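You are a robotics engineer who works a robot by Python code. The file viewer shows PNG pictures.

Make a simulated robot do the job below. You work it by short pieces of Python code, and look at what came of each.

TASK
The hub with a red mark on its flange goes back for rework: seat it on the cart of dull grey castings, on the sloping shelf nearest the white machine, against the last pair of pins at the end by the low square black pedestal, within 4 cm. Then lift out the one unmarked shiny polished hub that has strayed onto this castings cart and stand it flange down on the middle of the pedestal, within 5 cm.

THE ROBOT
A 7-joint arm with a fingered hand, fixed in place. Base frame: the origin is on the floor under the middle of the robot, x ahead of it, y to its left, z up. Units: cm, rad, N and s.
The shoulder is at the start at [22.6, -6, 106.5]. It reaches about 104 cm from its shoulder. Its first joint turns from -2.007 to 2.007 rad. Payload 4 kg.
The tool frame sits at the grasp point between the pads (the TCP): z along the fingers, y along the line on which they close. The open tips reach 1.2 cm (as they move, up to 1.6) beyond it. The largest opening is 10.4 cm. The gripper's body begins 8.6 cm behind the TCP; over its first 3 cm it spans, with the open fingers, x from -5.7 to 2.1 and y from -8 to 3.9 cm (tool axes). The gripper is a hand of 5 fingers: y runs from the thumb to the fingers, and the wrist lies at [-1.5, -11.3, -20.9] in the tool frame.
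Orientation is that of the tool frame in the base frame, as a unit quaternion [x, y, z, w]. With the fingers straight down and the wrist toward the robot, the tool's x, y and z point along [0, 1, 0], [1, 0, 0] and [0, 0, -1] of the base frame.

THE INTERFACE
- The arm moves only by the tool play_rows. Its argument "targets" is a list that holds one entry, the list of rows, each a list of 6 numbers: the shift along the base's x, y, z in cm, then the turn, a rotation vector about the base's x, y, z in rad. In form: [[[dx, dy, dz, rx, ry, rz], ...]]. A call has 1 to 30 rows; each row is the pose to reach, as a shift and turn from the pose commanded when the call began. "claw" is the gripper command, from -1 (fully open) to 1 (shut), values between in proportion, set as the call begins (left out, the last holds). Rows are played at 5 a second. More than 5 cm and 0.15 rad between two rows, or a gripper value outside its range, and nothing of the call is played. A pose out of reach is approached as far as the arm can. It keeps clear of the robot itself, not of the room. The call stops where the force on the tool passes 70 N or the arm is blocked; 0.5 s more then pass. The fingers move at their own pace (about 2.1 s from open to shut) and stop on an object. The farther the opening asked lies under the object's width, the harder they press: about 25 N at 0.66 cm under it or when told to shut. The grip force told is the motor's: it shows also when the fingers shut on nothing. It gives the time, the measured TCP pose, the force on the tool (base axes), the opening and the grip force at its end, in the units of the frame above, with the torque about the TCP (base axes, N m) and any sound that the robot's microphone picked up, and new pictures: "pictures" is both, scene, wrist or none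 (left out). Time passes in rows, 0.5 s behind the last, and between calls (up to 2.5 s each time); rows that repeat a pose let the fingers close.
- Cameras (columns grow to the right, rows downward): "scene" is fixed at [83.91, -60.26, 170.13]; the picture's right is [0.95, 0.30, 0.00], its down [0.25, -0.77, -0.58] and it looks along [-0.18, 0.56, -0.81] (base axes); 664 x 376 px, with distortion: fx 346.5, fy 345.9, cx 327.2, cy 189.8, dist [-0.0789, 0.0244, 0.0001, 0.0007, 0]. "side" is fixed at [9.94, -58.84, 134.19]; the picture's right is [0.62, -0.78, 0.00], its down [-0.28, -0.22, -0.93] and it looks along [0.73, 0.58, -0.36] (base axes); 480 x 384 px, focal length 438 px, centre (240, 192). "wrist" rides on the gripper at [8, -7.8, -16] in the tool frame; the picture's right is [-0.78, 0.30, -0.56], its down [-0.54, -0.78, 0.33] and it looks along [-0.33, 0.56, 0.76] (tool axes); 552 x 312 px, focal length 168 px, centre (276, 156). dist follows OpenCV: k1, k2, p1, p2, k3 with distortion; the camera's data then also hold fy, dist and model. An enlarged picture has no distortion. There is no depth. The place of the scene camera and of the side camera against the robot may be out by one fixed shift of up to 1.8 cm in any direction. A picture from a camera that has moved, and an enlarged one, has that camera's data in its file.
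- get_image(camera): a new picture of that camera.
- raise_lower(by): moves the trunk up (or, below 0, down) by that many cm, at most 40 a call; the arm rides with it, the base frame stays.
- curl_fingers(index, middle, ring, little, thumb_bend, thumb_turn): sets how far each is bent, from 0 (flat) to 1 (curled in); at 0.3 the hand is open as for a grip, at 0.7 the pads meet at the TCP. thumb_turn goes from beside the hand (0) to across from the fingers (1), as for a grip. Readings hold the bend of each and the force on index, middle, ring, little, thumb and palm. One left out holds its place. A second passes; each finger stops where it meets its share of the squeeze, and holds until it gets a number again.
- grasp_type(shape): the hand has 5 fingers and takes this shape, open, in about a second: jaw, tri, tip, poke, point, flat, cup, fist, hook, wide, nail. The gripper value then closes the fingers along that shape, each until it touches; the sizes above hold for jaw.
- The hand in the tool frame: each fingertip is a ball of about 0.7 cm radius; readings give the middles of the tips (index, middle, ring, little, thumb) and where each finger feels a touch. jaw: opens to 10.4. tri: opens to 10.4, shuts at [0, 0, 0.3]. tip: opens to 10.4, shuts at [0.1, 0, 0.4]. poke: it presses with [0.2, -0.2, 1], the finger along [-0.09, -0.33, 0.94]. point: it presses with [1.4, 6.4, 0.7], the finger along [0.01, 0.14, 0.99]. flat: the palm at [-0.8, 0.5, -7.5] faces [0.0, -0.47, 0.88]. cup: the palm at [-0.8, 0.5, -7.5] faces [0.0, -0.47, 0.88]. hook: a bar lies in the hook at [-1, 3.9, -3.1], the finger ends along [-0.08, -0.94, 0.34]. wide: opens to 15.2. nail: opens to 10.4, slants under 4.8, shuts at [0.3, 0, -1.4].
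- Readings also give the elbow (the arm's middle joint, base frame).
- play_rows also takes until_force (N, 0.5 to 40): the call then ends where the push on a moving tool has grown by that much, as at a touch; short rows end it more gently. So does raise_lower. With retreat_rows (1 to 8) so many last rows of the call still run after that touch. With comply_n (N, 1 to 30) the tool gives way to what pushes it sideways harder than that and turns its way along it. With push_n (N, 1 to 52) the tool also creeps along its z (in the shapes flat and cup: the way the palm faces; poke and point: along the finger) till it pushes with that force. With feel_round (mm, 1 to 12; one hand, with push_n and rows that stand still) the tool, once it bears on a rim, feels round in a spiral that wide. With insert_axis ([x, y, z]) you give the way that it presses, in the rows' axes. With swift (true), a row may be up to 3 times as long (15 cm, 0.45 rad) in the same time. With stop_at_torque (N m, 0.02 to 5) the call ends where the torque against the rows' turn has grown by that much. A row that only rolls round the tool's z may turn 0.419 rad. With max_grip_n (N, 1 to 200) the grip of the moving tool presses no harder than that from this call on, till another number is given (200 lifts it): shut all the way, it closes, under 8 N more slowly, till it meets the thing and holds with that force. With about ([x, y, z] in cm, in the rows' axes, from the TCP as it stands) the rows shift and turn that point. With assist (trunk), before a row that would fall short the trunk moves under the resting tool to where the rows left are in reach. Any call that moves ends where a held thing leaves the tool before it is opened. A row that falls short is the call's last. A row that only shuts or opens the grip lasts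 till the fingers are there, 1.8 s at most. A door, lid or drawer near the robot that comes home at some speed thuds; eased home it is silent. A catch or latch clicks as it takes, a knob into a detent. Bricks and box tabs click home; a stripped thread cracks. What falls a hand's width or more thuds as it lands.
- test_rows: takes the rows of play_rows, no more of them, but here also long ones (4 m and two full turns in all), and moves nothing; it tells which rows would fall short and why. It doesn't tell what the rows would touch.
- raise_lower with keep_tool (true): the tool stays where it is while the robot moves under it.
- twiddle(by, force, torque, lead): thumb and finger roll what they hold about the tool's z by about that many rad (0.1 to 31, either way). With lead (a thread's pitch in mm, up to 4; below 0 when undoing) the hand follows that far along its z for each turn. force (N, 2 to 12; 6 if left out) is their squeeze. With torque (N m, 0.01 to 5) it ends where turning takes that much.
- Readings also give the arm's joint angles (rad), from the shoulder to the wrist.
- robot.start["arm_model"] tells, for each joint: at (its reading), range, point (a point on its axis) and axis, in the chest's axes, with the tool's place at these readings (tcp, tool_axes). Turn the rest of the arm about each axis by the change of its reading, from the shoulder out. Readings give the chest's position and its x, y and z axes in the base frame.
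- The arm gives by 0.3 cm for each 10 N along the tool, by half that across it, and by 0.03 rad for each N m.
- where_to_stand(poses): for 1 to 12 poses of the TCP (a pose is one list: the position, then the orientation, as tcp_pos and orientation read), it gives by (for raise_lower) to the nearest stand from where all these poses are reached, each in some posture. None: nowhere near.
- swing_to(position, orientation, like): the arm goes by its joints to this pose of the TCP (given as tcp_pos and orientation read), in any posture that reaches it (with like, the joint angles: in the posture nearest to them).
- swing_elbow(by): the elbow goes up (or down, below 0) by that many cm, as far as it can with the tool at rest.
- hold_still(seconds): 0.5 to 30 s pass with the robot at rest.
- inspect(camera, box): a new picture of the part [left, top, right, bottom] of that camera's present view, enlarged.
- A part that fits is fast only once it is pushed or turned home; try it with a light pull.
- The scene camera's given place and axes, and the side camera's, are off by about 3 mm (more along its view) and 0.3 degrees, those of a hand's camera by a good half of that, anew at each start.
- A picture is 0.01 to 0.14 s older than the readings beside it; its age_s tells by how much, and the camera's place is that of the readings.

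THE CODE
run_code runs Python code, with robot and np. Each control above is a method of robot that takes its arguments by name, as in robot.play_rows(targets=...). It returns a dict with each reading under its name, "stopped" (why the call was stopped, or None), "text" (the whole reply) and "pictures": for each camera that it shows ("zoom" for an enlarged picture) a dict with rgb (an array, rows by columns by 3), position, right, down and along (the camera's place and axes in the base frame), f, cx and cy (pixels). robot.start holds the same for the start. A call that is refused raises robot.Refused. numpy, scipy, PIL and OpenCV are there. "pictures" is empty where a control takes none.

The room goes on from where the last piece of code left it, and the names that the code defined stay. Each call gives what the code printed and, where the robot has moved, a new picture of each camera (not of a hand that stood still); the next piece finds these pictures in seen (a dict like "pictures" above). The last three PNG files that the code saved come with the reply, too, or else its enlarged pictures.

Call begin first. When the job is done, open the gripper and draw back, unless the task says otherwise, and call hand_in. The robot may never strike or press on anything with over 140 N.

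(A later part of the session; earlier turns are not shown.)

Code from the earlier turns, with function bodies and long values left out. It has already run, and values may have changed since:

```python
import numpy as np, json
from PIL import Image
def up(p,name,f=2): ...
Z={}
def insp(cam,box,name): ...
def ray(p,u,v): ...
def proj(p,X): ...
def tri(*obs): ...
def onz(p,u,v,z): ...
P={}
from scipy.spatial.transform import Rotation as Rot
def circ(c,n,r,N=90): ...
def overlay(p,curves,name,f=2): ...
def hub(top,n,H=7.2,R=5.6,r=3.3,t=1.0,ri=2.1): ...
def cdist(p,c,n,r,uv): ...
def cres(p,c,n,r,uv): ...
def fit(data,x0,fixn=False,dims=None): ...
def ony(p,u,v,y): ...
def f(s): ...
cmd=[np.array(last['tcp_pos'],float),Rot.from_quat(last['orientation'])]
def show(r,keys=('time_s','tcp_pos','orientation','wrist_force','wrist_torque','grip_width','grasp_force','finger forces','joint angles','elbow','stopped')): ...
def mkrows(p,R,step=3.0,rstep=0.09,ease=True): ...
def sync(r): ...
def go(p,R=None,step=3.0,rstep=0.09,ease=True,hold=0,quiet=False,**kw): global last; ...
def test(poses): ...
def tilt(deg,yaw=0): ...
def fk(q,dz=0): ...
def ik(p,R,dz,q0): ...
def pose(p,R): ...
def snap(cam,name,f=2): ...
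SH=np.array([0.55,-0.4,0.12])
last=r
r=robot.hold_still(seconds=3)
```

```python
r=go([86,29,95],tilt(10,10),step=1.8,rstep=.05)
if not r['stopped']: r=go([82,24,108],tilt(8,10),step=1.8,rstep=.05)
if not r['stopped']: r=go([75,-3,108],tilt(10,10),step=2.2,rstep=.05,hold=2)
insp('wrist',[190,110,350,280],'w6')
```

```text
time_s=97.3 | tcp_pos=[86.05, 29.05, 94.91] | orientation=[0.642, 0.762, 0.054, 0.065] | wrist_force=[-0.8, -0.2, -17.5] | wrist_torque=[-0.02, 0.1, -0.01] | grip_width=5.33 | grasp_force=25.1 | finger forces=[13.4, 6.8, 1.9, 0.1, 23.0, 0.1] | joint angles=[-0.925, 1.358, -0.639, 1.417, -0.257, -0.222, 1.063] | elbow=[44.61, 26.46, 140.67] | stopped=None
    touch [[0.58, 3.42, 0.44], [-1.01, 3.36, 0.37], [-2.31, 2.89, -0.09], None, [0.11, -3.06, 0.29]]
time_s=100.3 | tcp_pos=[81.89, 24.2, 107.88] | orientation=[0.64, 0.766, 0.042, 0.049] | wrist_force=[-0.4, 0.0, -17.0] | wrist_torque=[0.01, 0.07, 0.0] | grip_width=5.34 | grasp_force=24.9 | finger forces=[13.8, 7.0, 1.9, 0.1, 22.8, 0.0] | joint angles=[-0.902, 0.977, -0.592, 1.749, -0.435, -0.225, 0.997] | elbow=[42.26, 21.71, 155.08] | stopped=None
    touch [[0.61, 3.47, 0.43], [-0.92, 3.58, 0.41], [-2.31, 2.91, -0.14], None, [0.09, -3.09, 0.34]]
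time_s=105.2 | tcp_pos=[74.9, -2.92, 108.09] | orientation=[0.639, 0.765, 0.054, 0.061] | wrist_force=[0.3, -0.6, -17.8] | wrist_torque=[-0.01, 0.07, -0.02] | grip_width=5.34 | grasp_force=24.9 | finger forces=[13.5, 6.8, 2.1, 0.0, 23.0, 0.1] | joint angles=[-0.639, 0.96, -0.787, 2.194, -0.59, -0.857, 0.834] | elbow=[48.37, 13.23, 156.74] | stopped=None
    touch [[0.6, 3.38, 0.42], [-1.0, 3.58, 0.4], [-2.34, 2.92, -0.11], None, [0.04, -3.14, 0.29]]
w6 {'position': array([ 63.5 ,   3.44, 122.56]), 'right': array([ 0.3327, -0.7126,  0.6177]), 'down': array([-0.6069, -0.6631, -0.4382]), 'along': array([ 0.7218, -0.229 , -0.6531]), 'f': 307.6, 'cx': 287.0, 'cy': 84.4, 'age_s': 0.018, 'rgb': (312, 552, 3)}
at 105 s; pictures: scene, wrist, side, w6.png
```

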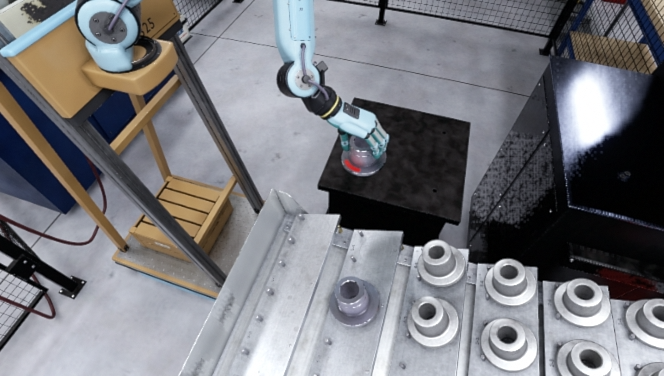

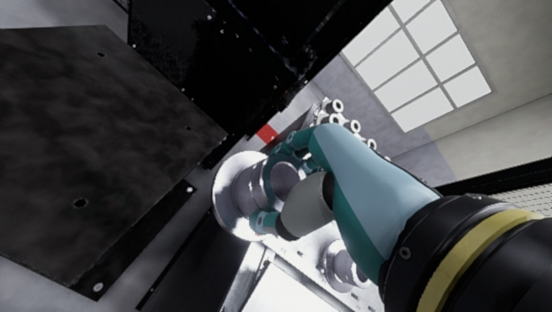

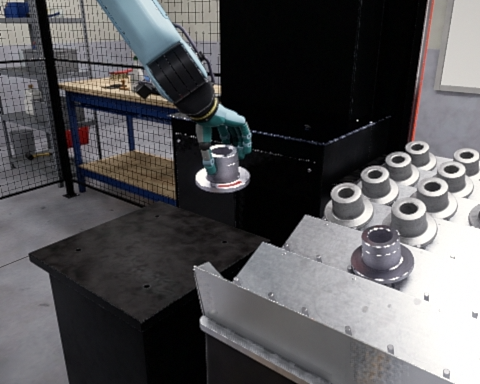

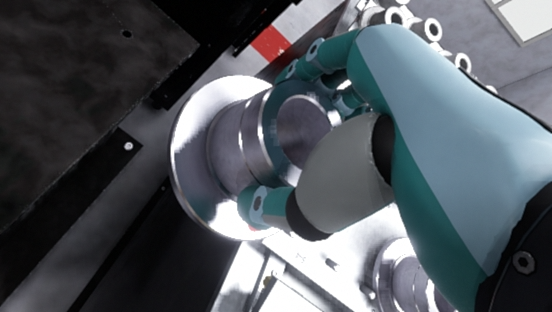

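```python
th=np.radians(25);n6=np.array([-np.sin(th),0,np.cos(th)]);u6=np.array([np.cos(th),0,np.sin(th)])
def onplane(p,u,v,c,n):
    o,d=ray(p,u,v);return (o+d*((np.array(c)-o)@n)/(d@n)).round(2)
print('wear ring',onplane(Z['z4'],328,188,P['corner6'],n6),'pin bases',onplane(Z['z4'],282,141,P['corner6'],n6),onplane(Z['z4'],241,241,P['corner6'],n6))
r=go([69,-20.3,107],tilt(18,10),step=2.0,rstep=.05)
if not r['stopped']: r=go([65.2,-20.3,100.5],tilt(26,10),step=1.2,rstep=.04,hold=3)
insp('side',[200,170,330,300],'z21')
insp('scene',[255,175,355,265],'z22')
insp('wrist',[150,110,350,312],'w7')
```

```text
wear ring [ 67.34 -19.69  91.45] pin bases [ 62.91 -16.24  89.39] [ 62.97 -23.83  89.42]
time_s=108.7 | tcp_pos=[68.92, -20.33, 106.97] | orientation=[0.634, 0.759, 0.099, 0.114] | wrist_force=[0.3, 0.1, -17.7] | wrist_torque=[0.04, 0.13, -0.01] | grip_width=5.34 | grasp_force=24.7 | finger forces=[12.8, 6.3, 1.9, 0.0, 24.0, 0.1] | joint angles=[-0.269, 1.108, -0.855, 2.288, -0.651, -1.374, 0.614] | elbow=[56.04, 1.79, 151.88] | stopped=None
    touch [[0.61, 3.47, 0.43], [-1.05, 3.53, 0.39], [-2.3, 2.86, -0.06], None, [0.17, -3.02, 0.34]]
time_s=111.4 | tcp_pos=[65.02, -20.35, 100.4] | orientation=[0.626, 0.749, 0.143, 0.166] | wrist_force=[0.0, -0.9, -17.9] | wrist_torque=[0.02, 0.22, 0.01] | grip_width=5.34 | grasp_force=25.0 | finger forces=[11.9, 5.8, 1.8, 0.0, 24.6, 0.0] | joint angles=[-0.154, 1.337, -0.691, 2.304, -0.415, -1.682, 0.435] | elbow=[58.86, -2.25, 142.78] | stopped=None
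    touch [[0.57, 3.36, 0.37], [-0.96, 3.37, 0.4], [-2.32, 2.81, -0.16], None, [0.03, -3.03, 0.28]]
z21 {'position': array([  9.94, -58.84, 134.19]), 'right': array([ 0.6231, -0.7822,  0.    ]), 'down': array([-0.2813, -0.224 , -0.9331]), 'along': array([ 0.7299,  0.5814, -0.3596]), 'f': 1293.7, 'cx': 166.2, 'cy': 65.0, 'age_s': 0.042, 'rgb': (384, 480, 3)}
z22 {'position': array([ 83.91, -60.26, 170.13]), 'right': array([0.9525, 0.3046, 0.    ]), 'down': array([ 0.2473, -0.7734, -0.5837]), 'along': array([-0.1778,  0.556 , -0.812 ]), 'f': 1437.4, 'cx': 425.1, 'cy': 61.7, 'age_s': 0.058, 'rgb': (377, 664, 3)}
w7 {'position': array([ 50.13, -14.06, 111.13]), 'right': array([ 0.1483, -0.7167,  0.6814]), 'down': array([-0.4642, -0.6588, -0.592 ]), 'along': array([ 0.8732, -0.2286, -0.4304]), 'f': 258.9, 'cx': 316.2, 'cy': 71.0, 'age_s': 0.04, 'rgb': (312, 552, 3)}
at 111 s; pictures: scene, wrist, side, z21.png, z22.png, w7.png
```

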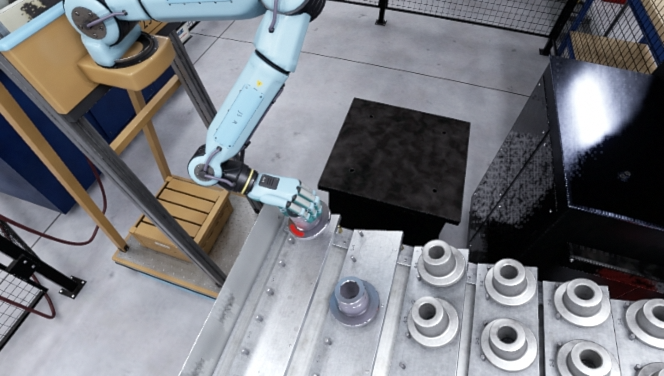

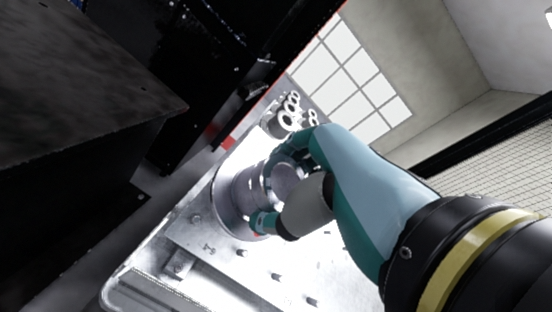

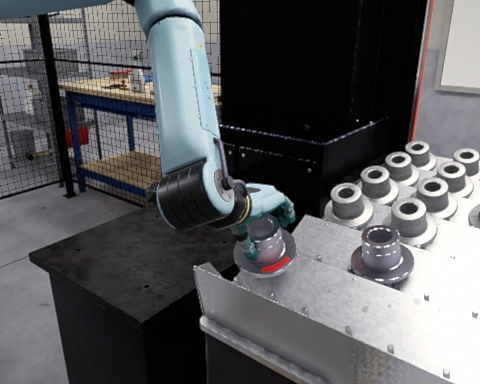

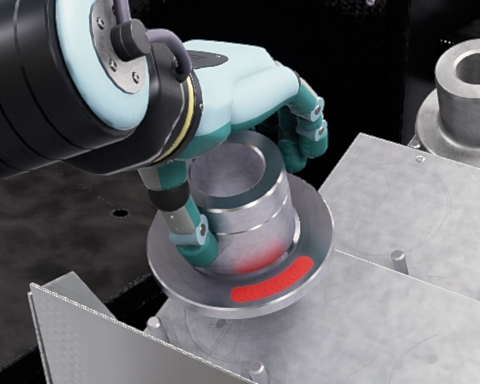

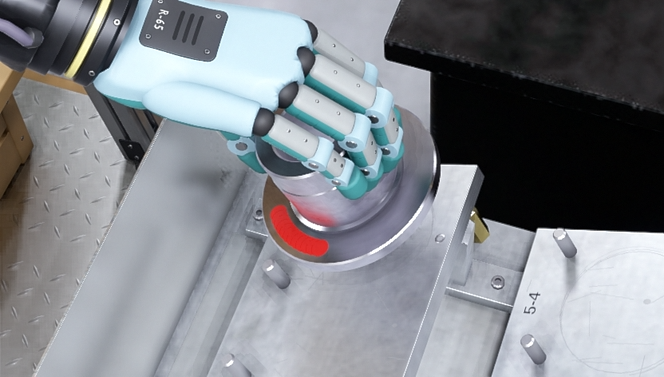

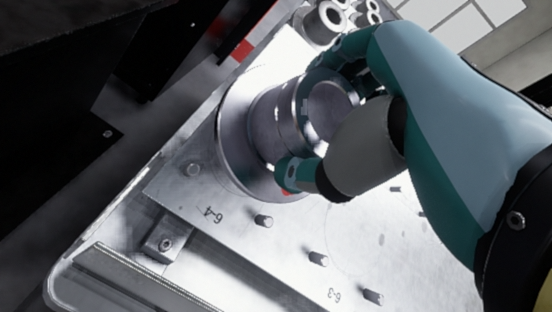

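```python
Rm=Rot.from_quat(last['orientation']);T=np.array(last['tcp_pos'])
top=T+Rm.apply([-0.2,0.2,-2.9])-SH;n=-Rm.apply([0,0,1]);print(top,n)
overlay(Z['z21'],hub(top,n,H=6.6,r=3.23,ri=2.17),'a.png',2)
overlay(Z['z22'],hub(top,n,H=6.6,r=3.23,ri=2.17),'b.png',2)
overlay(Z['w7'],hub(top+SH,n,H=6.6,r=3.23,ri=2.17)+[(P[k]+SH)[None] for k in('p1','p2','p3')],'c.png',2)
```

```text
[ 63.44102396 -20.13014731 103.0000653 ] [-0.4273271  -0.00637638  0.90407461]
at 111 s; pictures: a.png, b.png, c.png
```

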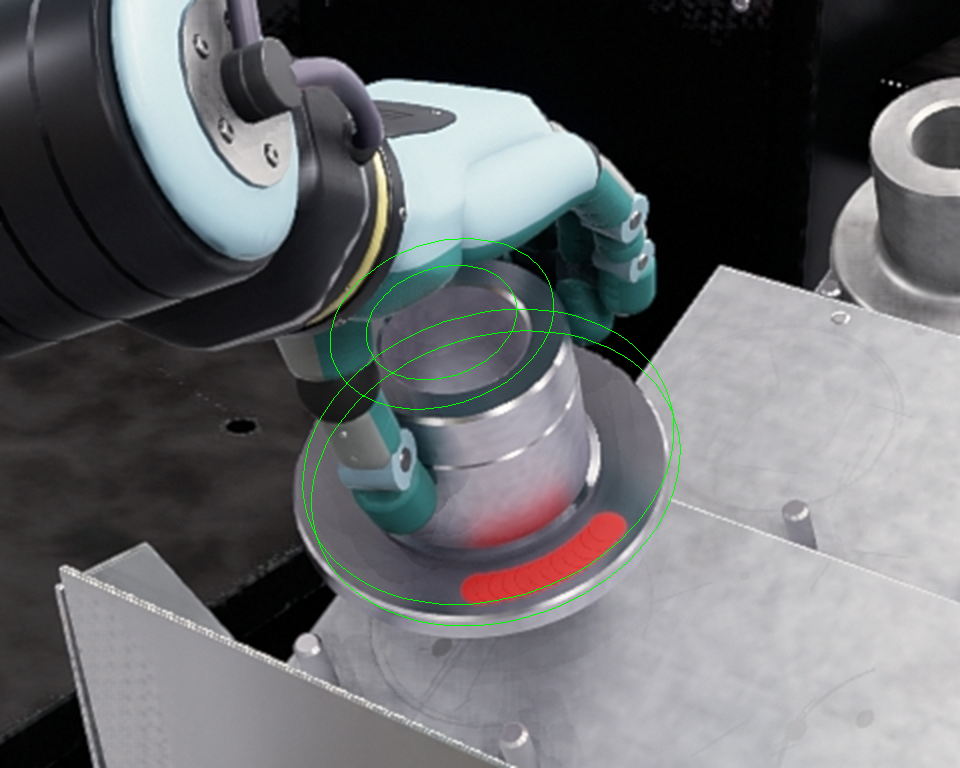

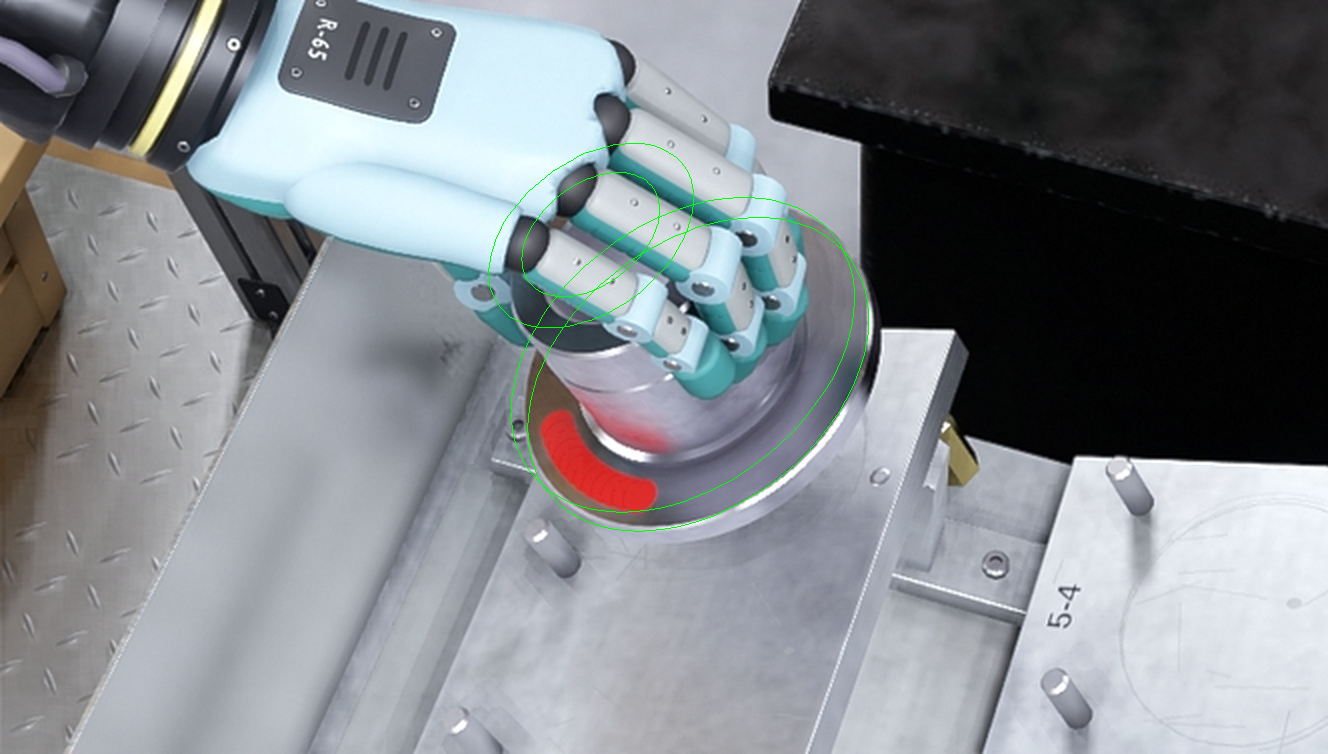

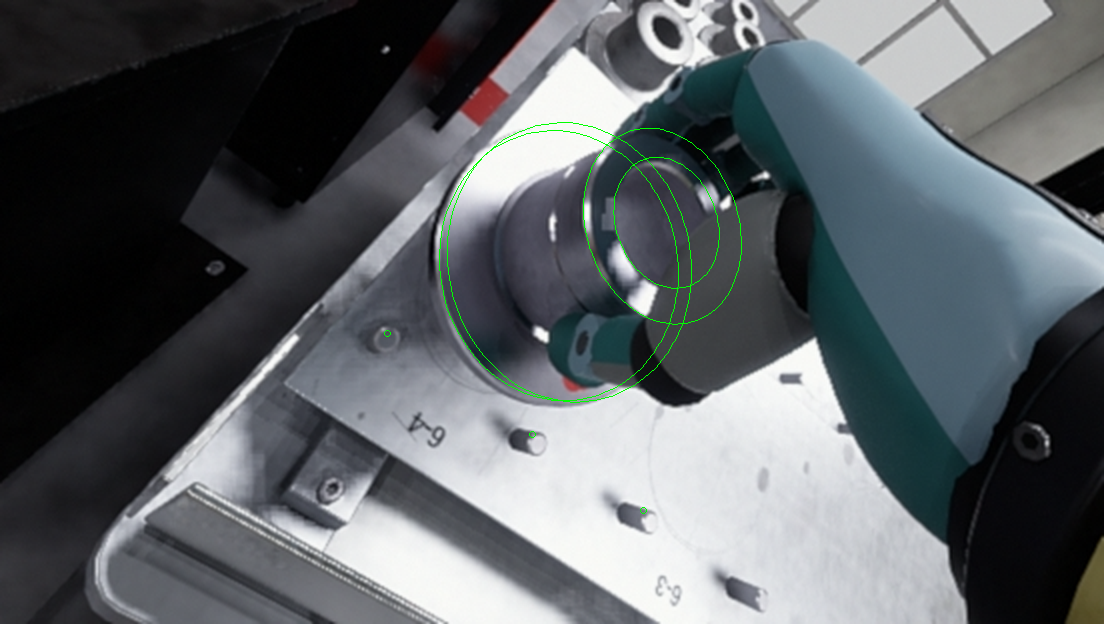

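```python
d={'top':[('z21',np.array([(440,424),(530,392),(570,330),(520,268)])/2),('z22',np.array([(512,295),(545,345),(600,353)])/2)],
'bore':[('z21',np.array([(378,355),(470,285),(533,330),(440,398),(500,378)])/2)],
'fl':[('z21',np.array([(295,490),(335,575),(450,619),(580,585),(670,470),(635,375),(308,437)])/2),('z22',np.array([(528,420),(560,500),(645,528),(780,478),(860,380),(872,310),(810,215)])/2)]}
x,e=fit(d,list(top)+[-.4,0,0,0,0,0],dims=(3.22,2.2,5.59,5.55));print(x,e)
nn=np.array([x[3],x[4],1]);nn/=np.linalg.norm(nn);print(nn,np.degrees(np.arctan2(-nn[0],nn[2])),np.degrees(np.arcsin(nn[1])))
base=x[:3]-6.55*nn;seat=np.array([67.4,-20.08,91.48]);print(base,'rel seat: up-slope',(base-seat)@u6,'y',(base-seat)[1],'normal',(base-seat)@n6)
overlay(Z['z21'],hub(x[:3],nn,H=6.55,r=3.23,ri=2.17),'a.png',2)
overlay(Z['z22'],hub(x[:3],nn,H=6.55,r=3.23,ri=2.17),'b.png',2)
```

```text
[ 6.40870e+01 -2.01440e+01  1.02227e+02 -4.04000e-01 -7.60000e-02
  0.00000e+00  0.00000e+00  0.00000e+00  0.00000e+00] 0.0629609696059342
[-0.37365913 -0.07029231  0.92489883] 21.99870822273615 -4.030776770299088
[ 66.53446729 -19.68358536  96.16891266] rel seat: up-slope 1.1971810784931805 y 0.39641463799715027 normal 4.6153879856065405
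at 111 s; pictures: a.png, b.png
```

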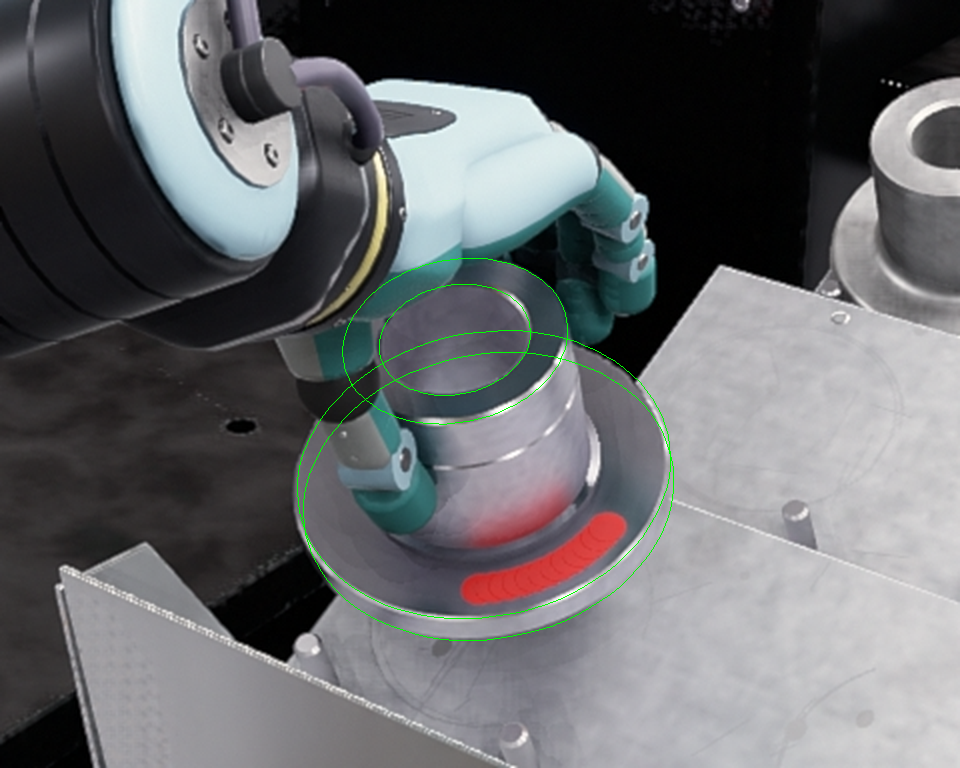

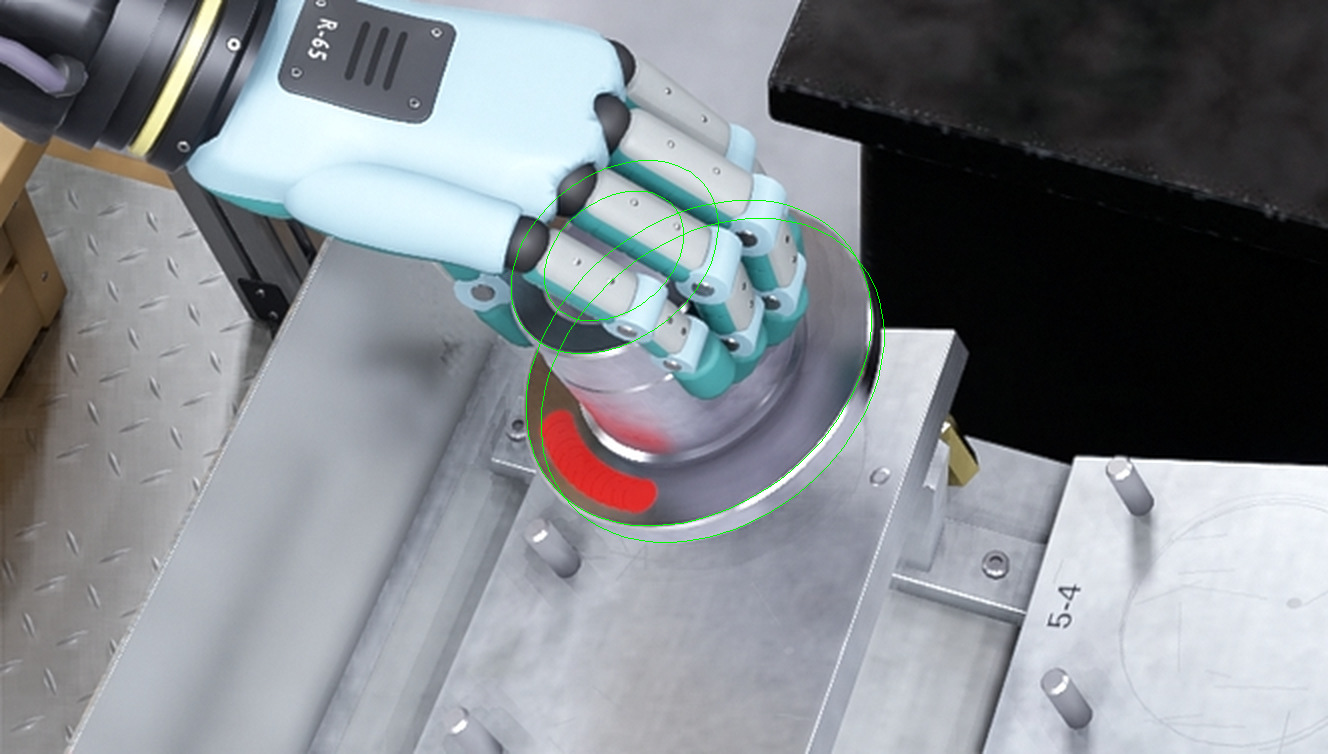

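```python
ax=np.cross(nn,n6);dR=Rot.from_rotvec(ax/np.linalg.norm(ax)*np.arccos(nn@n6))
T=np.array(last['tcp_pos']);bR=base+SH
def tcp_for(b): return cmd0+((b+SH)+dR.apply(T-bR)-T)
cmd0=cmd[0].copy();Rs=dR*cmd[1]
a=tcp_for(seat+0.8*u6+4.0*n6);b=tcp_for(seat+0.8*u6+1.1*n6);print(a,b)
test([(a,Rs),(b,Rs),(tcp_for(seat-0.5*u6-0.5*n6),Rs),(tcp_for(seat+8*n6),Rs)])
r=go(a,Rs,step=0.6,rstep=.03)
if not r['stopped']: r=go(b,Rs,step=0.5,ease=False,until_force=5,hold=2)
insp('side',[200,190,330,310],'z21')
insp('scene',[255,175,355,265],'z22')
insp('wrist',[150,110,350,312],'w7')
```

```text
[ 64.88466122 -20.37276934  99.66741956] [ 66.11025418 -20.37276934  97.03912698]
every row is in reach
fingertips at the last pose, as now bent (base frame): [[65.8, -19.0, 104.2], [66.2, -20.8, 104.5], [65.5, -22.4, 104.8], [65.5, -23.7, 106.2], [59.4, -20.8, 101.0]]
time_s=113.0 | tcp_pos=[64.8, -20.33, 99.69] | orientation=[0.628, 0.738, 0.134, 0.208] | wrist_force=[-0.8, -0.3, -17.4] | wrist_torque=[-0.01, 0.19, 0.01] | grip_width=5.34 | grasp_force=24.6 | finger forces=[11.7, 5.6, 1.6, 0.0, 25.0, 0.0] | joint angles=[-0.159, 1.37, -0.644, 2.318, -0.295, -1.724, 0.367] | elbow=[59.05, -1.89, 141.42] | stopped=None
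    touch [[0.57, 3.34, 0.38], [-1.03, 3.42, 0.39], [-2.44, 2.82, -0.05], None, [0.12, -3.07, 0.35]]
time_s=114.8 | tcp_pos=[66.09, -20.35, 97.03] | orientation=[0.628, 0.738, 0.133, 0.207] | wrist_force=[-0.2, 0.4, -17.8] | wrist_torque=[-0.01, 0.21, 0.01] | grip_width=5.34 | grasp_force=24.7 | finger forces=[11.7, 5.6, 1.6, 0.1, 24.9, 0.0] | joint angles=[-0.147, 1.412, -0.609, 2.248, -0.264, -1.693, 0.36] | elbow=[59.42, -2.41, 139.48] | stopped=None
    touch [[0.62, 3.36, 0.4], [-0.98, 3.37, 0.45], [-2.41, 2.73, -0.09], None, [0.05, -3.11, 0.41]]
z21 {'position': array([  9.94, -58.84, 134.19]), 'right': array([ 0.6231, -0.7822,  0.    ]), 'down': array([-0.2813, -0.224 , -0.9331]), 'along': array([ 0.7299,  0.5814, -0.3596]), 'f': 1401.5, 'cx': 160.0, 'cy': 6.4, 'age_s': 0.036, 'rgb': (384, 480, 3)}
z22 {'position': array([ 83.91, -60.26, 170.13]), 'right': array([0.9525, 0.3046, 0.    ]), 'down': array([ 0.2473, -0.7734, -0.5837]), 'along': array([-0.1778,  0.556 , -0.812 ]), 'f': 1437.4, 'cx': 425.1, 'cy': 61.7, 'age_s': 0.052, 'rgb': (377, 664, 3)}
w7 {'position': array([ 50.77, -12.94, 106.46]), 'right': array([ 0.0904, -0.6752,  0.7321]), 'down': array([-0.4523, -0.6827, -0.5738]), 'along': array([ 0.8873, -0.2792, -0.367 ]), 'f': 258.9, 'cx': 316.2, 'cy': 71.0, 'age_s': 0.035, 'rgb': (312, 552, 3)}
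at 115 s; pictures: scene, wrist, side, z21.png, z22.png, w7.png
```

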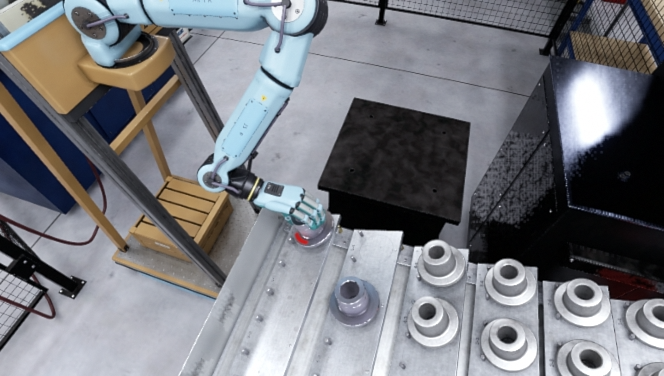

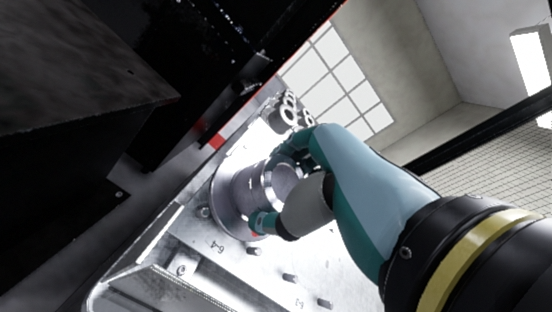

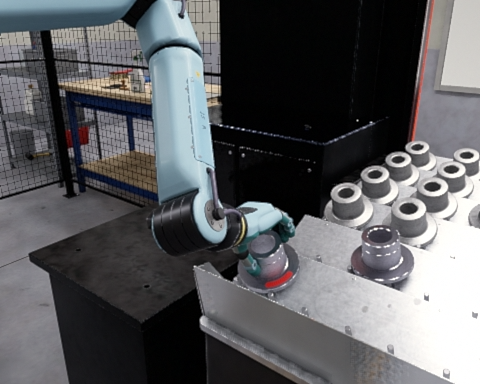

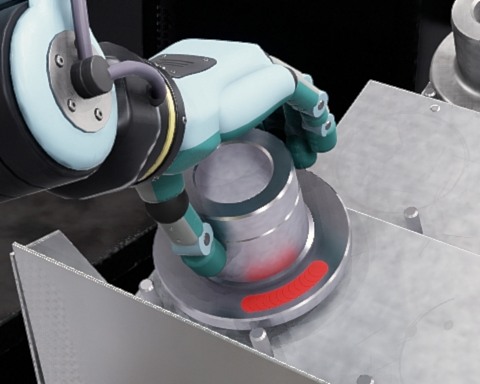

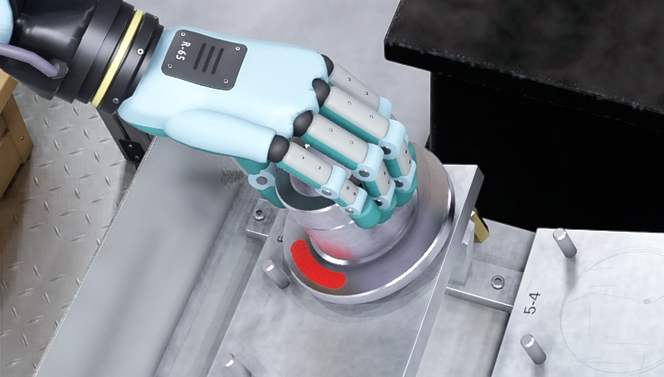

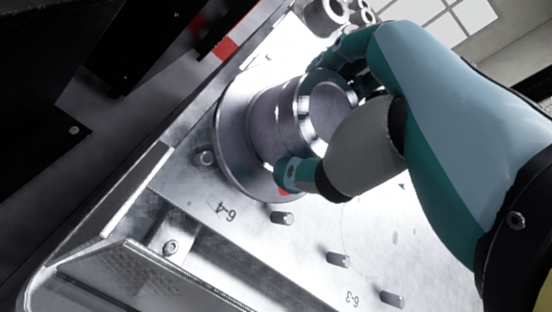

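```python
r=go(cmd[0]-2.0*n6-0.3*u6,step=0.2,ease=False,until_force=4)
r=robot.hold_still(seconds=0.6);last=r;show(r,('tcp_pos','mean force','wrist_torque','finger forces'))
insp('side',[200,190,330,310],'z21')
insp('scene',[255,175,355,265],'z22')
insp('wrist',[170,140,300,280],'w7')
```

```text
STOPPED time_s: 116.2
tcp_pos: [66.04, -20.35, 96.86]
orientation: [0.627, 0.738, 0.134, 0.209]
wrist_force: [0.3, 1.1, -17.0]
wrist_torque: [-0.04, 0.11, 0.02]
grip_width: 5.34
grasp_force: 24.9
shape: jaw
bend: [0.46, 0.46, 0.52, 0.5, 0.55, 0.99]
finger forces: [11.7, 6.2, 1.4, 0.0, 25.0, 0.0]
fingertips: [[0.76, 3.77, 0.47], [-1.2, 3.82, 0.42], [-2.73, 3.15, -0.13], [-4.23, 3.63, -1.18], [0.05, -3.58, 0.27]]
touch: [[0.61, 3.37, 0.41], [-1.05, 3.41, 0.37], [-2.25, 2.8, -0.08], -, [0.05, -3.28, 0.32]]
joint angles: [-0.145, 1.417, -0.604, 2.241, -0.257, -1.693, 0.356]
elbow: [59.42, -2.36, 139.31]
joints allow a turn about the tool's z of: [6.283, -2.094]
trunk travel left (down, up): [-89.6, 1.4]
chest position: [17.43, -0.1, 136.05]
chest axes: [[1.0, 0.0, -0.0013], [0.0, 1.0, 0.0005], [0.0013, -0.0005, 1.0]]
stopped in row 4: the force on the tool changed by as much as was asked; the commanded pose now lies on the row's line, as far along as the tool got
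tcp_pos=[66.03, -20.36, 96.86] | mean force=[0.04, 0.18, -16.15] | wrist_torque=[-0.02, 0.13, 0.04] | finger forces=[11.7, 6.2, 1.5, 0.1, 25.0, 0.0]
    touch [[0.63, 3.45, 0.38], [-0.93, 3.42, 0.46], [-2.33, 2.77, -0.15], None, [0.19, -3.13, 0.3]]
z21 {'position': array([  9.94, -58.84, 134.19]), 'right': array([ 0.6231, -0.7822,  0.    ]), 'down': array([-0.2813, -0.224 , -0.9331]), 'along': array([ 0.7299,  0.5814, -0.3596]), 'f': 1401.5, 'cx': 160.0, 'cy': 6.4, 'age_s': 0.069, 'rgb': (384, 480, 3)}
z22 {'position': array([ 83.91, -60.26, 170.13]), 'right': array([0.9525, 0.3046, 0.    ]), 'down': array([ 0.2473, -0.7734, -0.5837]), 'along': array([-0.1778,  0.556 , -0.812 ]), 'f': 1437.4, 'cx': 425.1, 'cy': 61.7, 'age_s': 0.085, 'rgb': (377, 664, 3)}
w7 {'position': array([ 50.74, -12.92, 106.14]), 'right': array([ 0.0903, -0.6736,  0.7336]), 'down': array([-0.4508, -0.6844, -0.573 ]), 'along': array([ 0.8881, -0.2789, -0.3654]), 'f': 373.6, 'cx': 367.4, 'cy': 35.7, 'age_s': 0.035, 'rgb': (312, 552, 3)}
at 117 s; pictures: scene, wrist, side, z21.png, z22.png, w7.png
```

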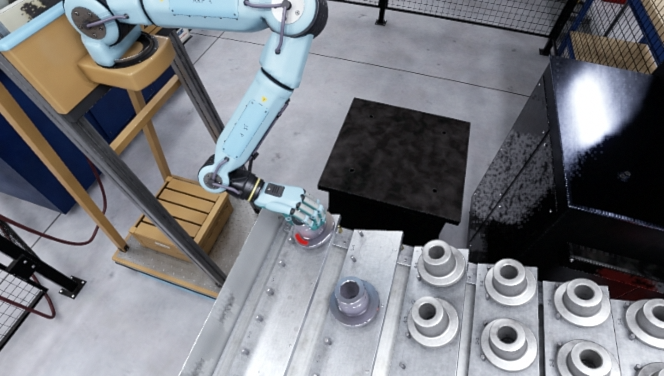

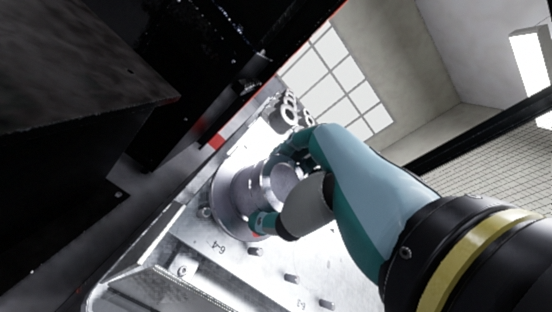

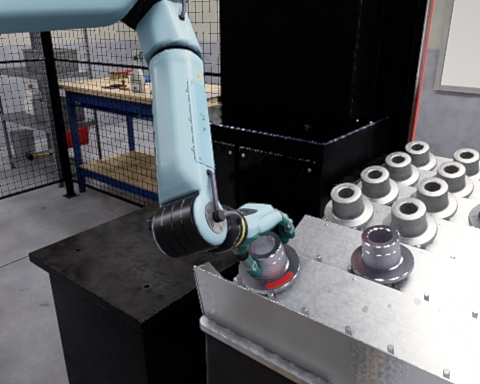

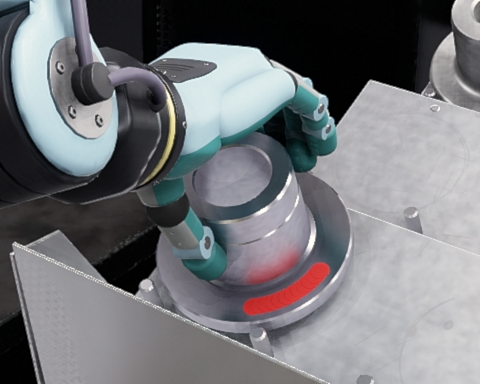

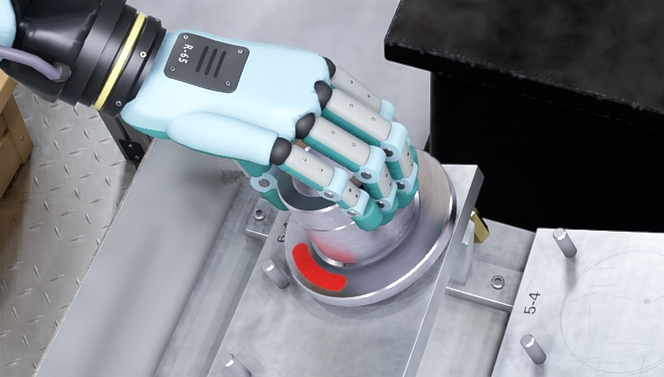

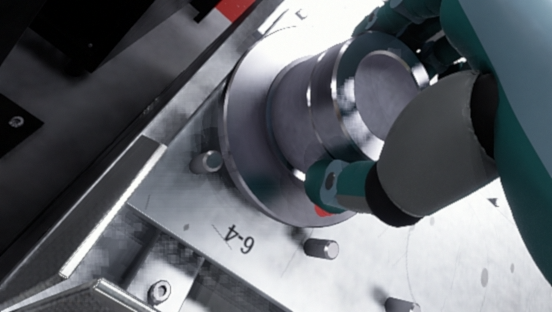

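```python
insp('side',[228,225,308,300],'z23')
insp('scene',[285,205,345,255],'z24')
b0=seat+0.8*u6+0.8*n6
overlay(Z['z23'],hub(b0+6.55*n6,n6,H=6.55,r=3.23,ri=2.17)+[circ(seat,n6,5.6)],'a.png',2)
overlay(Z['z24'],hub(b0+6.55*n6,n6,H=6.55,r=3.23,ri=2.17),'b.png',2)
```

```text
z23 {'position': array([  9.94, -58.84, 134.19]), 'right': array([ 0.6231, -0.7822,  0.    ]), 'down': array([-0.2813, -0.224 , -0.9331]), 'along': array([ 0.7299,  0.5814, -0.3596]), 'f': 2242.4, 'cx': 96.6, 'cy': -169.0, 'age_s': 0.069, 'rgb': (384, 480, 3)}
z24 {'position': array([ 83.91, -60.26, 170.13]), 'right': array([0.9525, 0.3046, 0.    ]), 'down': array([ 0.2473, -0.7734, -0.5837]), 'along': array([-0.1778,  0.556 , -0.812 ]), 'f': 2590.8, 'cx': 423.8, 'cy': -114.0, 'age_s': 0.085, 'rgb': (377, 664, 3)}
at 117 s; pictures: z24.png, a.png, b.png
```

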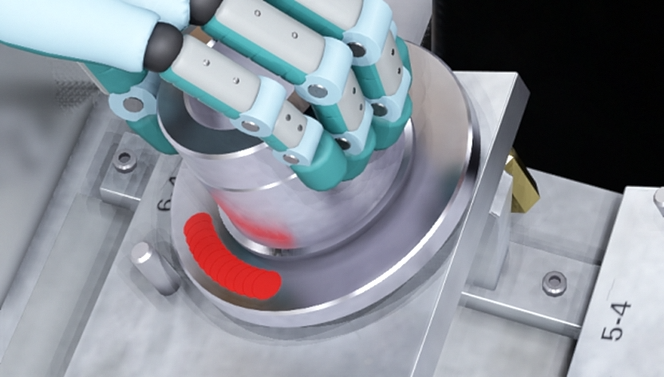

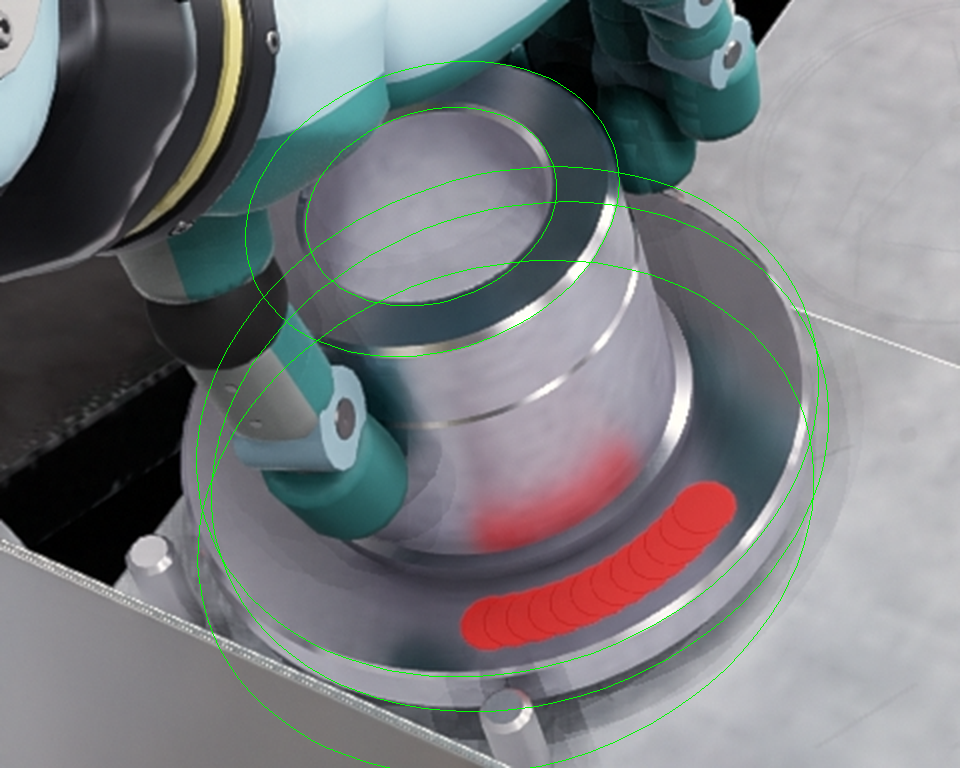

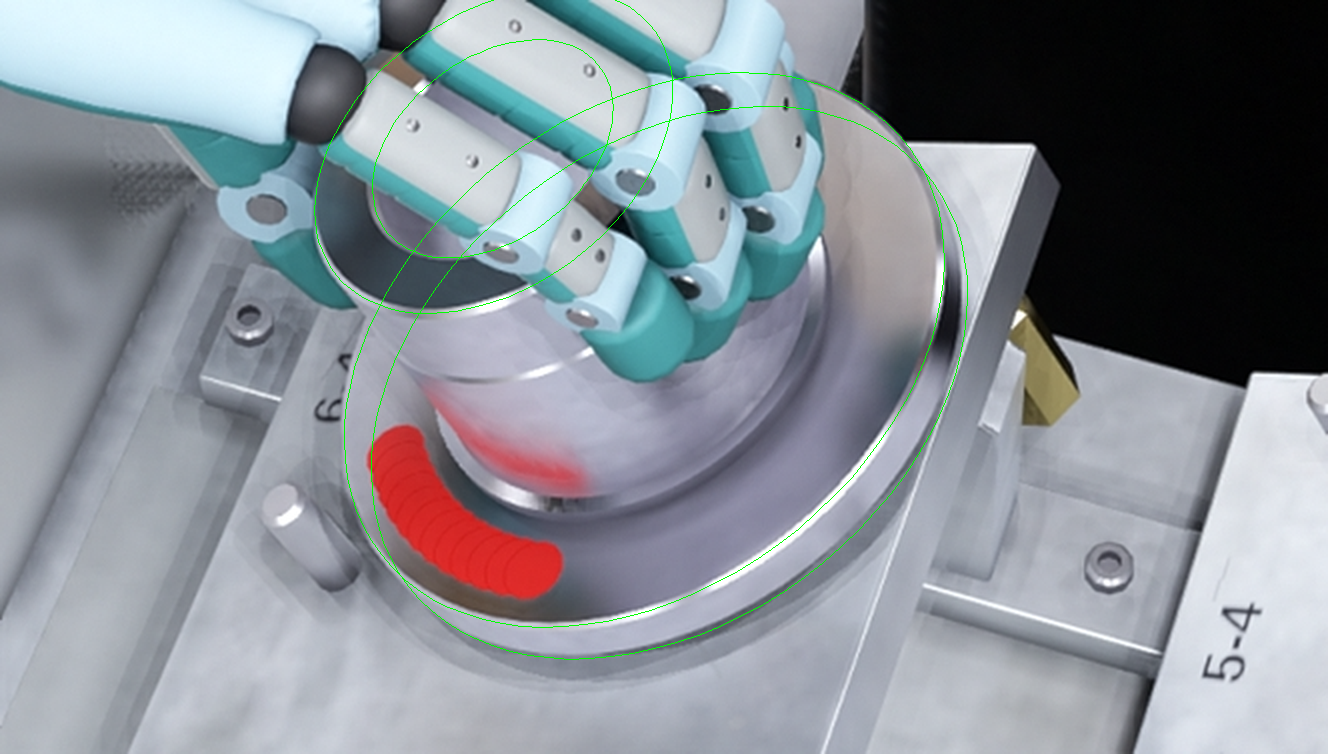

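```python
r=go(cmd[0]-1.4*u6,step=0.15,ease=False,until_force=4)
r=robot.hold_still(seconds=0.6);last=r;show(r,('tcp_pos','mean force','wrist_torque','finger forces'))
insp('side',[228,225,308,300],'z23')
insp('scene',[285,205,345,255],'z24')
insp('wrist',[170,140,300,280],'w7')
```

```text
STOPPED time_s: 118.8
tcp_pos: [65.62, -20.4, 96.59]
orientation: [0.628, 0.738, 0.134, 0.209]
wrist_force: [0.4, -1.7, -16.1]
wrist_torque: [-0.03, 0.15, -0.03]
grip_width: 5.34
grasp_force: 24.9
shape: jaw
bend: [0.46, 0.46, 0.51, 0.5, 0.55, 0.99]
finger forces: [11.8, 6.3, 1.6, 0.0, 24.7, 0.0]
fingertips: [[0.76, 3.77, 0.47], [-1.2, 3.82, 0.42], [-2.73, 3.15, -0.13], [-4.23, 3.63, -1.18], [0.05, -3.58, 0.27]]
touch: [[0.56, 3.39, 0.41], [-0.98, 3.4, 0.44], [-2.4, 2.84, -0.09], -, [0.11, -3.22, 0.37]]
joint angles: [-0.138, 1.426, -0.599, 2.248, -0.253, -1.709, 0.349]
elbow: [59.48, -2.38, 138.66]
joints allow a turn about the tool's z of: [6.283, -2.094]
trunk travel left (down, up): [-89.6, 1.4]
chest position: [17.43, -0.11, 136.05]
chest axes: [[1.0, 0.0, -0.0013], [0.0, 1.0, 0.0005], [0.0013, -0.0005, 1.0]]
stopped in row 7: the force on the tool changed by as much as was asked; the commanded pose now lies on the row's line, as far along as the tool got
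tcp_pos=[65.63, -20.39, 96.6] | mean force=[0.73, -1.64, -15.72] | wrist_torque=[-0.04, 0.1, 0.02] | finger forces=[11.8, 6.1, 1.6, 0.1, 24.6, 0.1]
    touch [[0.65, 3.43, 0.36], [-1.04, 3.35, 0.42], [-2.45, 2.86, -0.09], None, [0.13, -3.15, 0.27]]
z23 {'position': array([  9.94, -58.84, 134.19]), 'right': array([ 0.6231, -0.7822,  0.    ]), 'down': array([-0.2813, -0.224 , -0.9331]), 'along': array([ 0.7299,  0.5814, -0.3596]), 'f': 2242.4, 'cx': 96.6, 'cy': -169.0, 'age_s': 0.055, 'rgb': (384, 480, 3)}
z24 {'position': array([ 83.91, -60.26, 170.13]), 'right': array([0.9525, 0.3046, 0.    ]), 'down': array([ 0.2473, -0.7734, -0.5837]), 'along': array([-0.1778,  0.556 , -0.812 ]), 'f': 2590.8, 'cx': 423.8, 'cy': -114.0, 'age_s': 0.071, 'rgb': (377, 664, 3)}
w7 {'position': array([ 50.18, -12.85, 105.93]), 'right': array([ 0.0879, -0.674 ,  0.7335]), 'down': array([-0.4512, -0.6834, -0.5739]), 'along': array([ 0.888 , -0.2806, -0.3641]), 'f': 373.6, 'cx': 367.4, 'cy': 35.7, 'age_s': 0.02, 'rgb': (312, 552, 3)}
at 119 s; pictures: scene, wrist, side, z23.png, z24.png, w7.png
```

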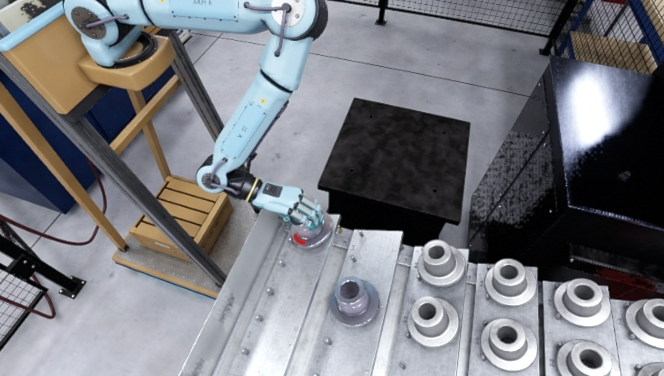

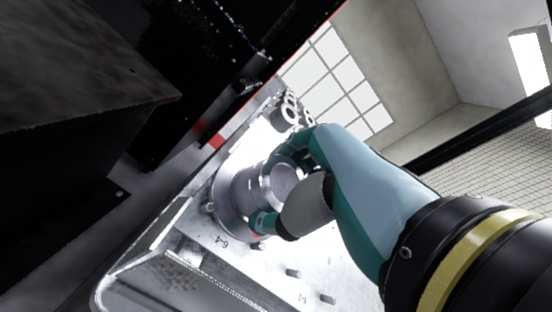

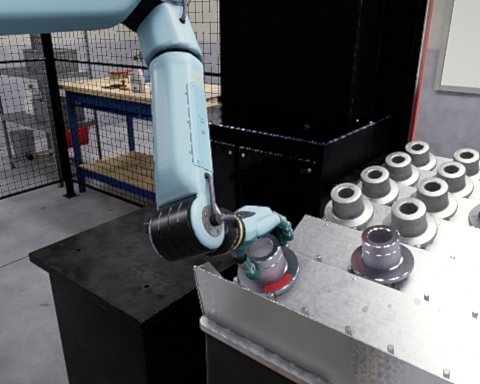

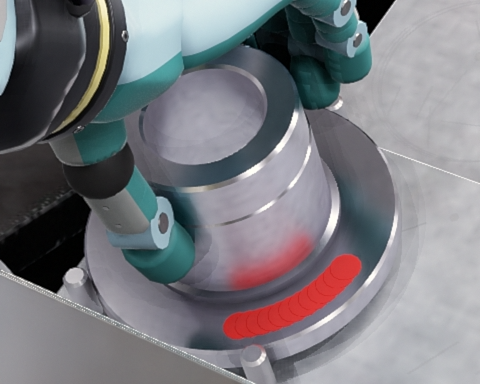

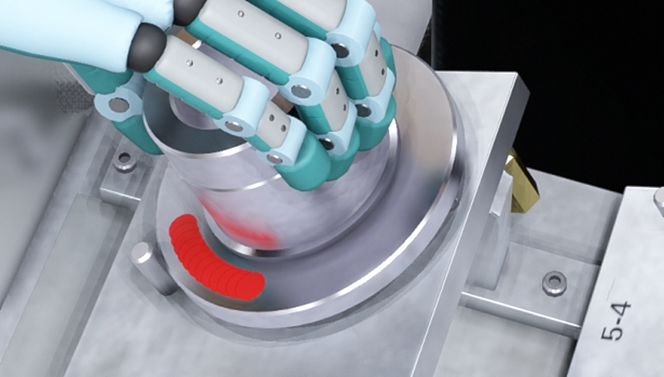

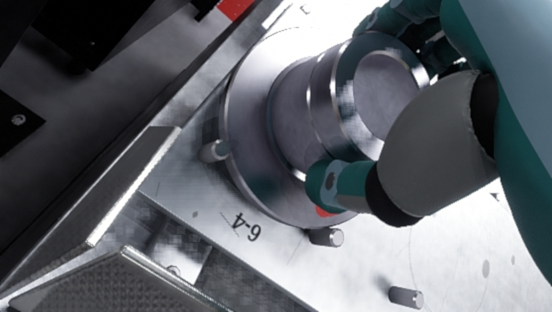

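```python
t=-0.62*u6+np.array([0,-0.79,0])
r=go(cmd[0]+0.3*t+np.array([0,0,-0.1]),step=0.1,ease=False,until_force=6,quiet=True)
r=robot.hold_still(seconds=0.6);last=r;show(r,('tcp_pos','mean force','wrist_torque','finger forces'))
for i in range(4):
    if r['mean force'][2]>-5: break
    go(cmd[0]+np.array([0,0,-0.15]),step=0.1,ease=False,hold=3,quiet=True);r=last
    show(r,('tcp_pos','mean force','wrist_torque','finger forces'))
insp('side',[228,225,308,300],'z23')
insp('scene',[285,205,345,255],'z24')
insp('wrist',[170,140,300,280],'w7')
```

```text
tcp_pos=[65.59, -20.35, 96.27] | mean force=[2.0, 1.99, -11.36] | wrist_torque=[-0.01, 0.05, -0.03] | finger forces=[13.5, 6.6, 1.4, 0.0, 23.3, 0.0]
    touch [[0.59, 3.39, 0.35], [-1.02, 3.37, 0.35], [-2.3, 2.73, -0.1], None, [0.23, -3.14, 0.33]]
tcp_pos=[65.5, -20.49, 96.52] | mean force=[2.63, 1.62, -10.45] | wrist_torque=[-0.01, 0.0, 0.0] | finger forces=[13.7, 6.9, 1.6, 0.0, 23.0, 0.0]
    touch [[0.6, 3.3, 0.34], [-0.97, 3.37, 0.39], [-2.33, 2.75, -0.11], None, [0.21, -3.14, 0.3]]
tcp_pos=[65.48, -20.51, 96.48] | mean force=[1.94, 3.16, -6.95] | wrist_torque=[-0.07, 0.0, -0.02] | finger forces=[14.1, 6.9, 1.8, 0.0, 22.9, 0.2]
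    touch [[0.58, 3.48, 0.43], [-0.97, 3.47, 0.4], [-2.26, 2.88, -0.08], None, [0.13, -3.05, 0.28]]
tcp_pos=[65.44, -20.38, 96.29] | mean force=[1.65, 3.31, -4.49] | wrist_torque=[-0.01, 0.06, -0.08] | finger forces=[14.5, 7.8, 0.8, 0.0, 22.5, 0.1]
    touch [[0.72, 3.54, 0.39], [-1.03, 3.48, 0.37], [-2.28, 2.93, -0.02], None, [0.24, -3.01, 0.31]]
z23 {'position': array([  9.94, -58.84, 134.19]), 'right': array([ 0.6231, -0.7822,  0.    ]), 'down': array([-0.2813, -0.224 , -0.9331]), 'along': array([ 0.7299,  0.5814, -0.3596]), 'f': 2242.4, 'cx': 96.6, 'cy': -169.0, 'age_s': 0.053, 'rgb': (384, 480, 3)}
z24 {'position': array([ 83.91, -60.26, 170.13]), 'right': array([0.9525, 0.3046, 0.    ]), 'down': array([ 0.2473, -0.7734, -0.5837]), 'along': array([-0.1778,  0.556 , -0.812 ]), 'f': 2590.8, 'cx': 423.8, 'cy': -114.0, 'age_s': 0.069, 'rgb': (377, 664, 3)}
w7 {'position': array([ 50.1 , -13.09, 105.53]), 'right': array([ 0.0816, -0.6752,  0.7331]), 'down': array([-0.447 , -0.6822, -0.5786]), 'along': array([ 0.8908, -0.2806, -0.3574]), 'f': 373.6, 'cx': 367.4, 'cy': 35.7, 'age_s': 0.018, 'rgb': (312, 552, 3)}
at 124 s; pictures: scene, wrist, side, z23.png, z24.png, w7.png
```

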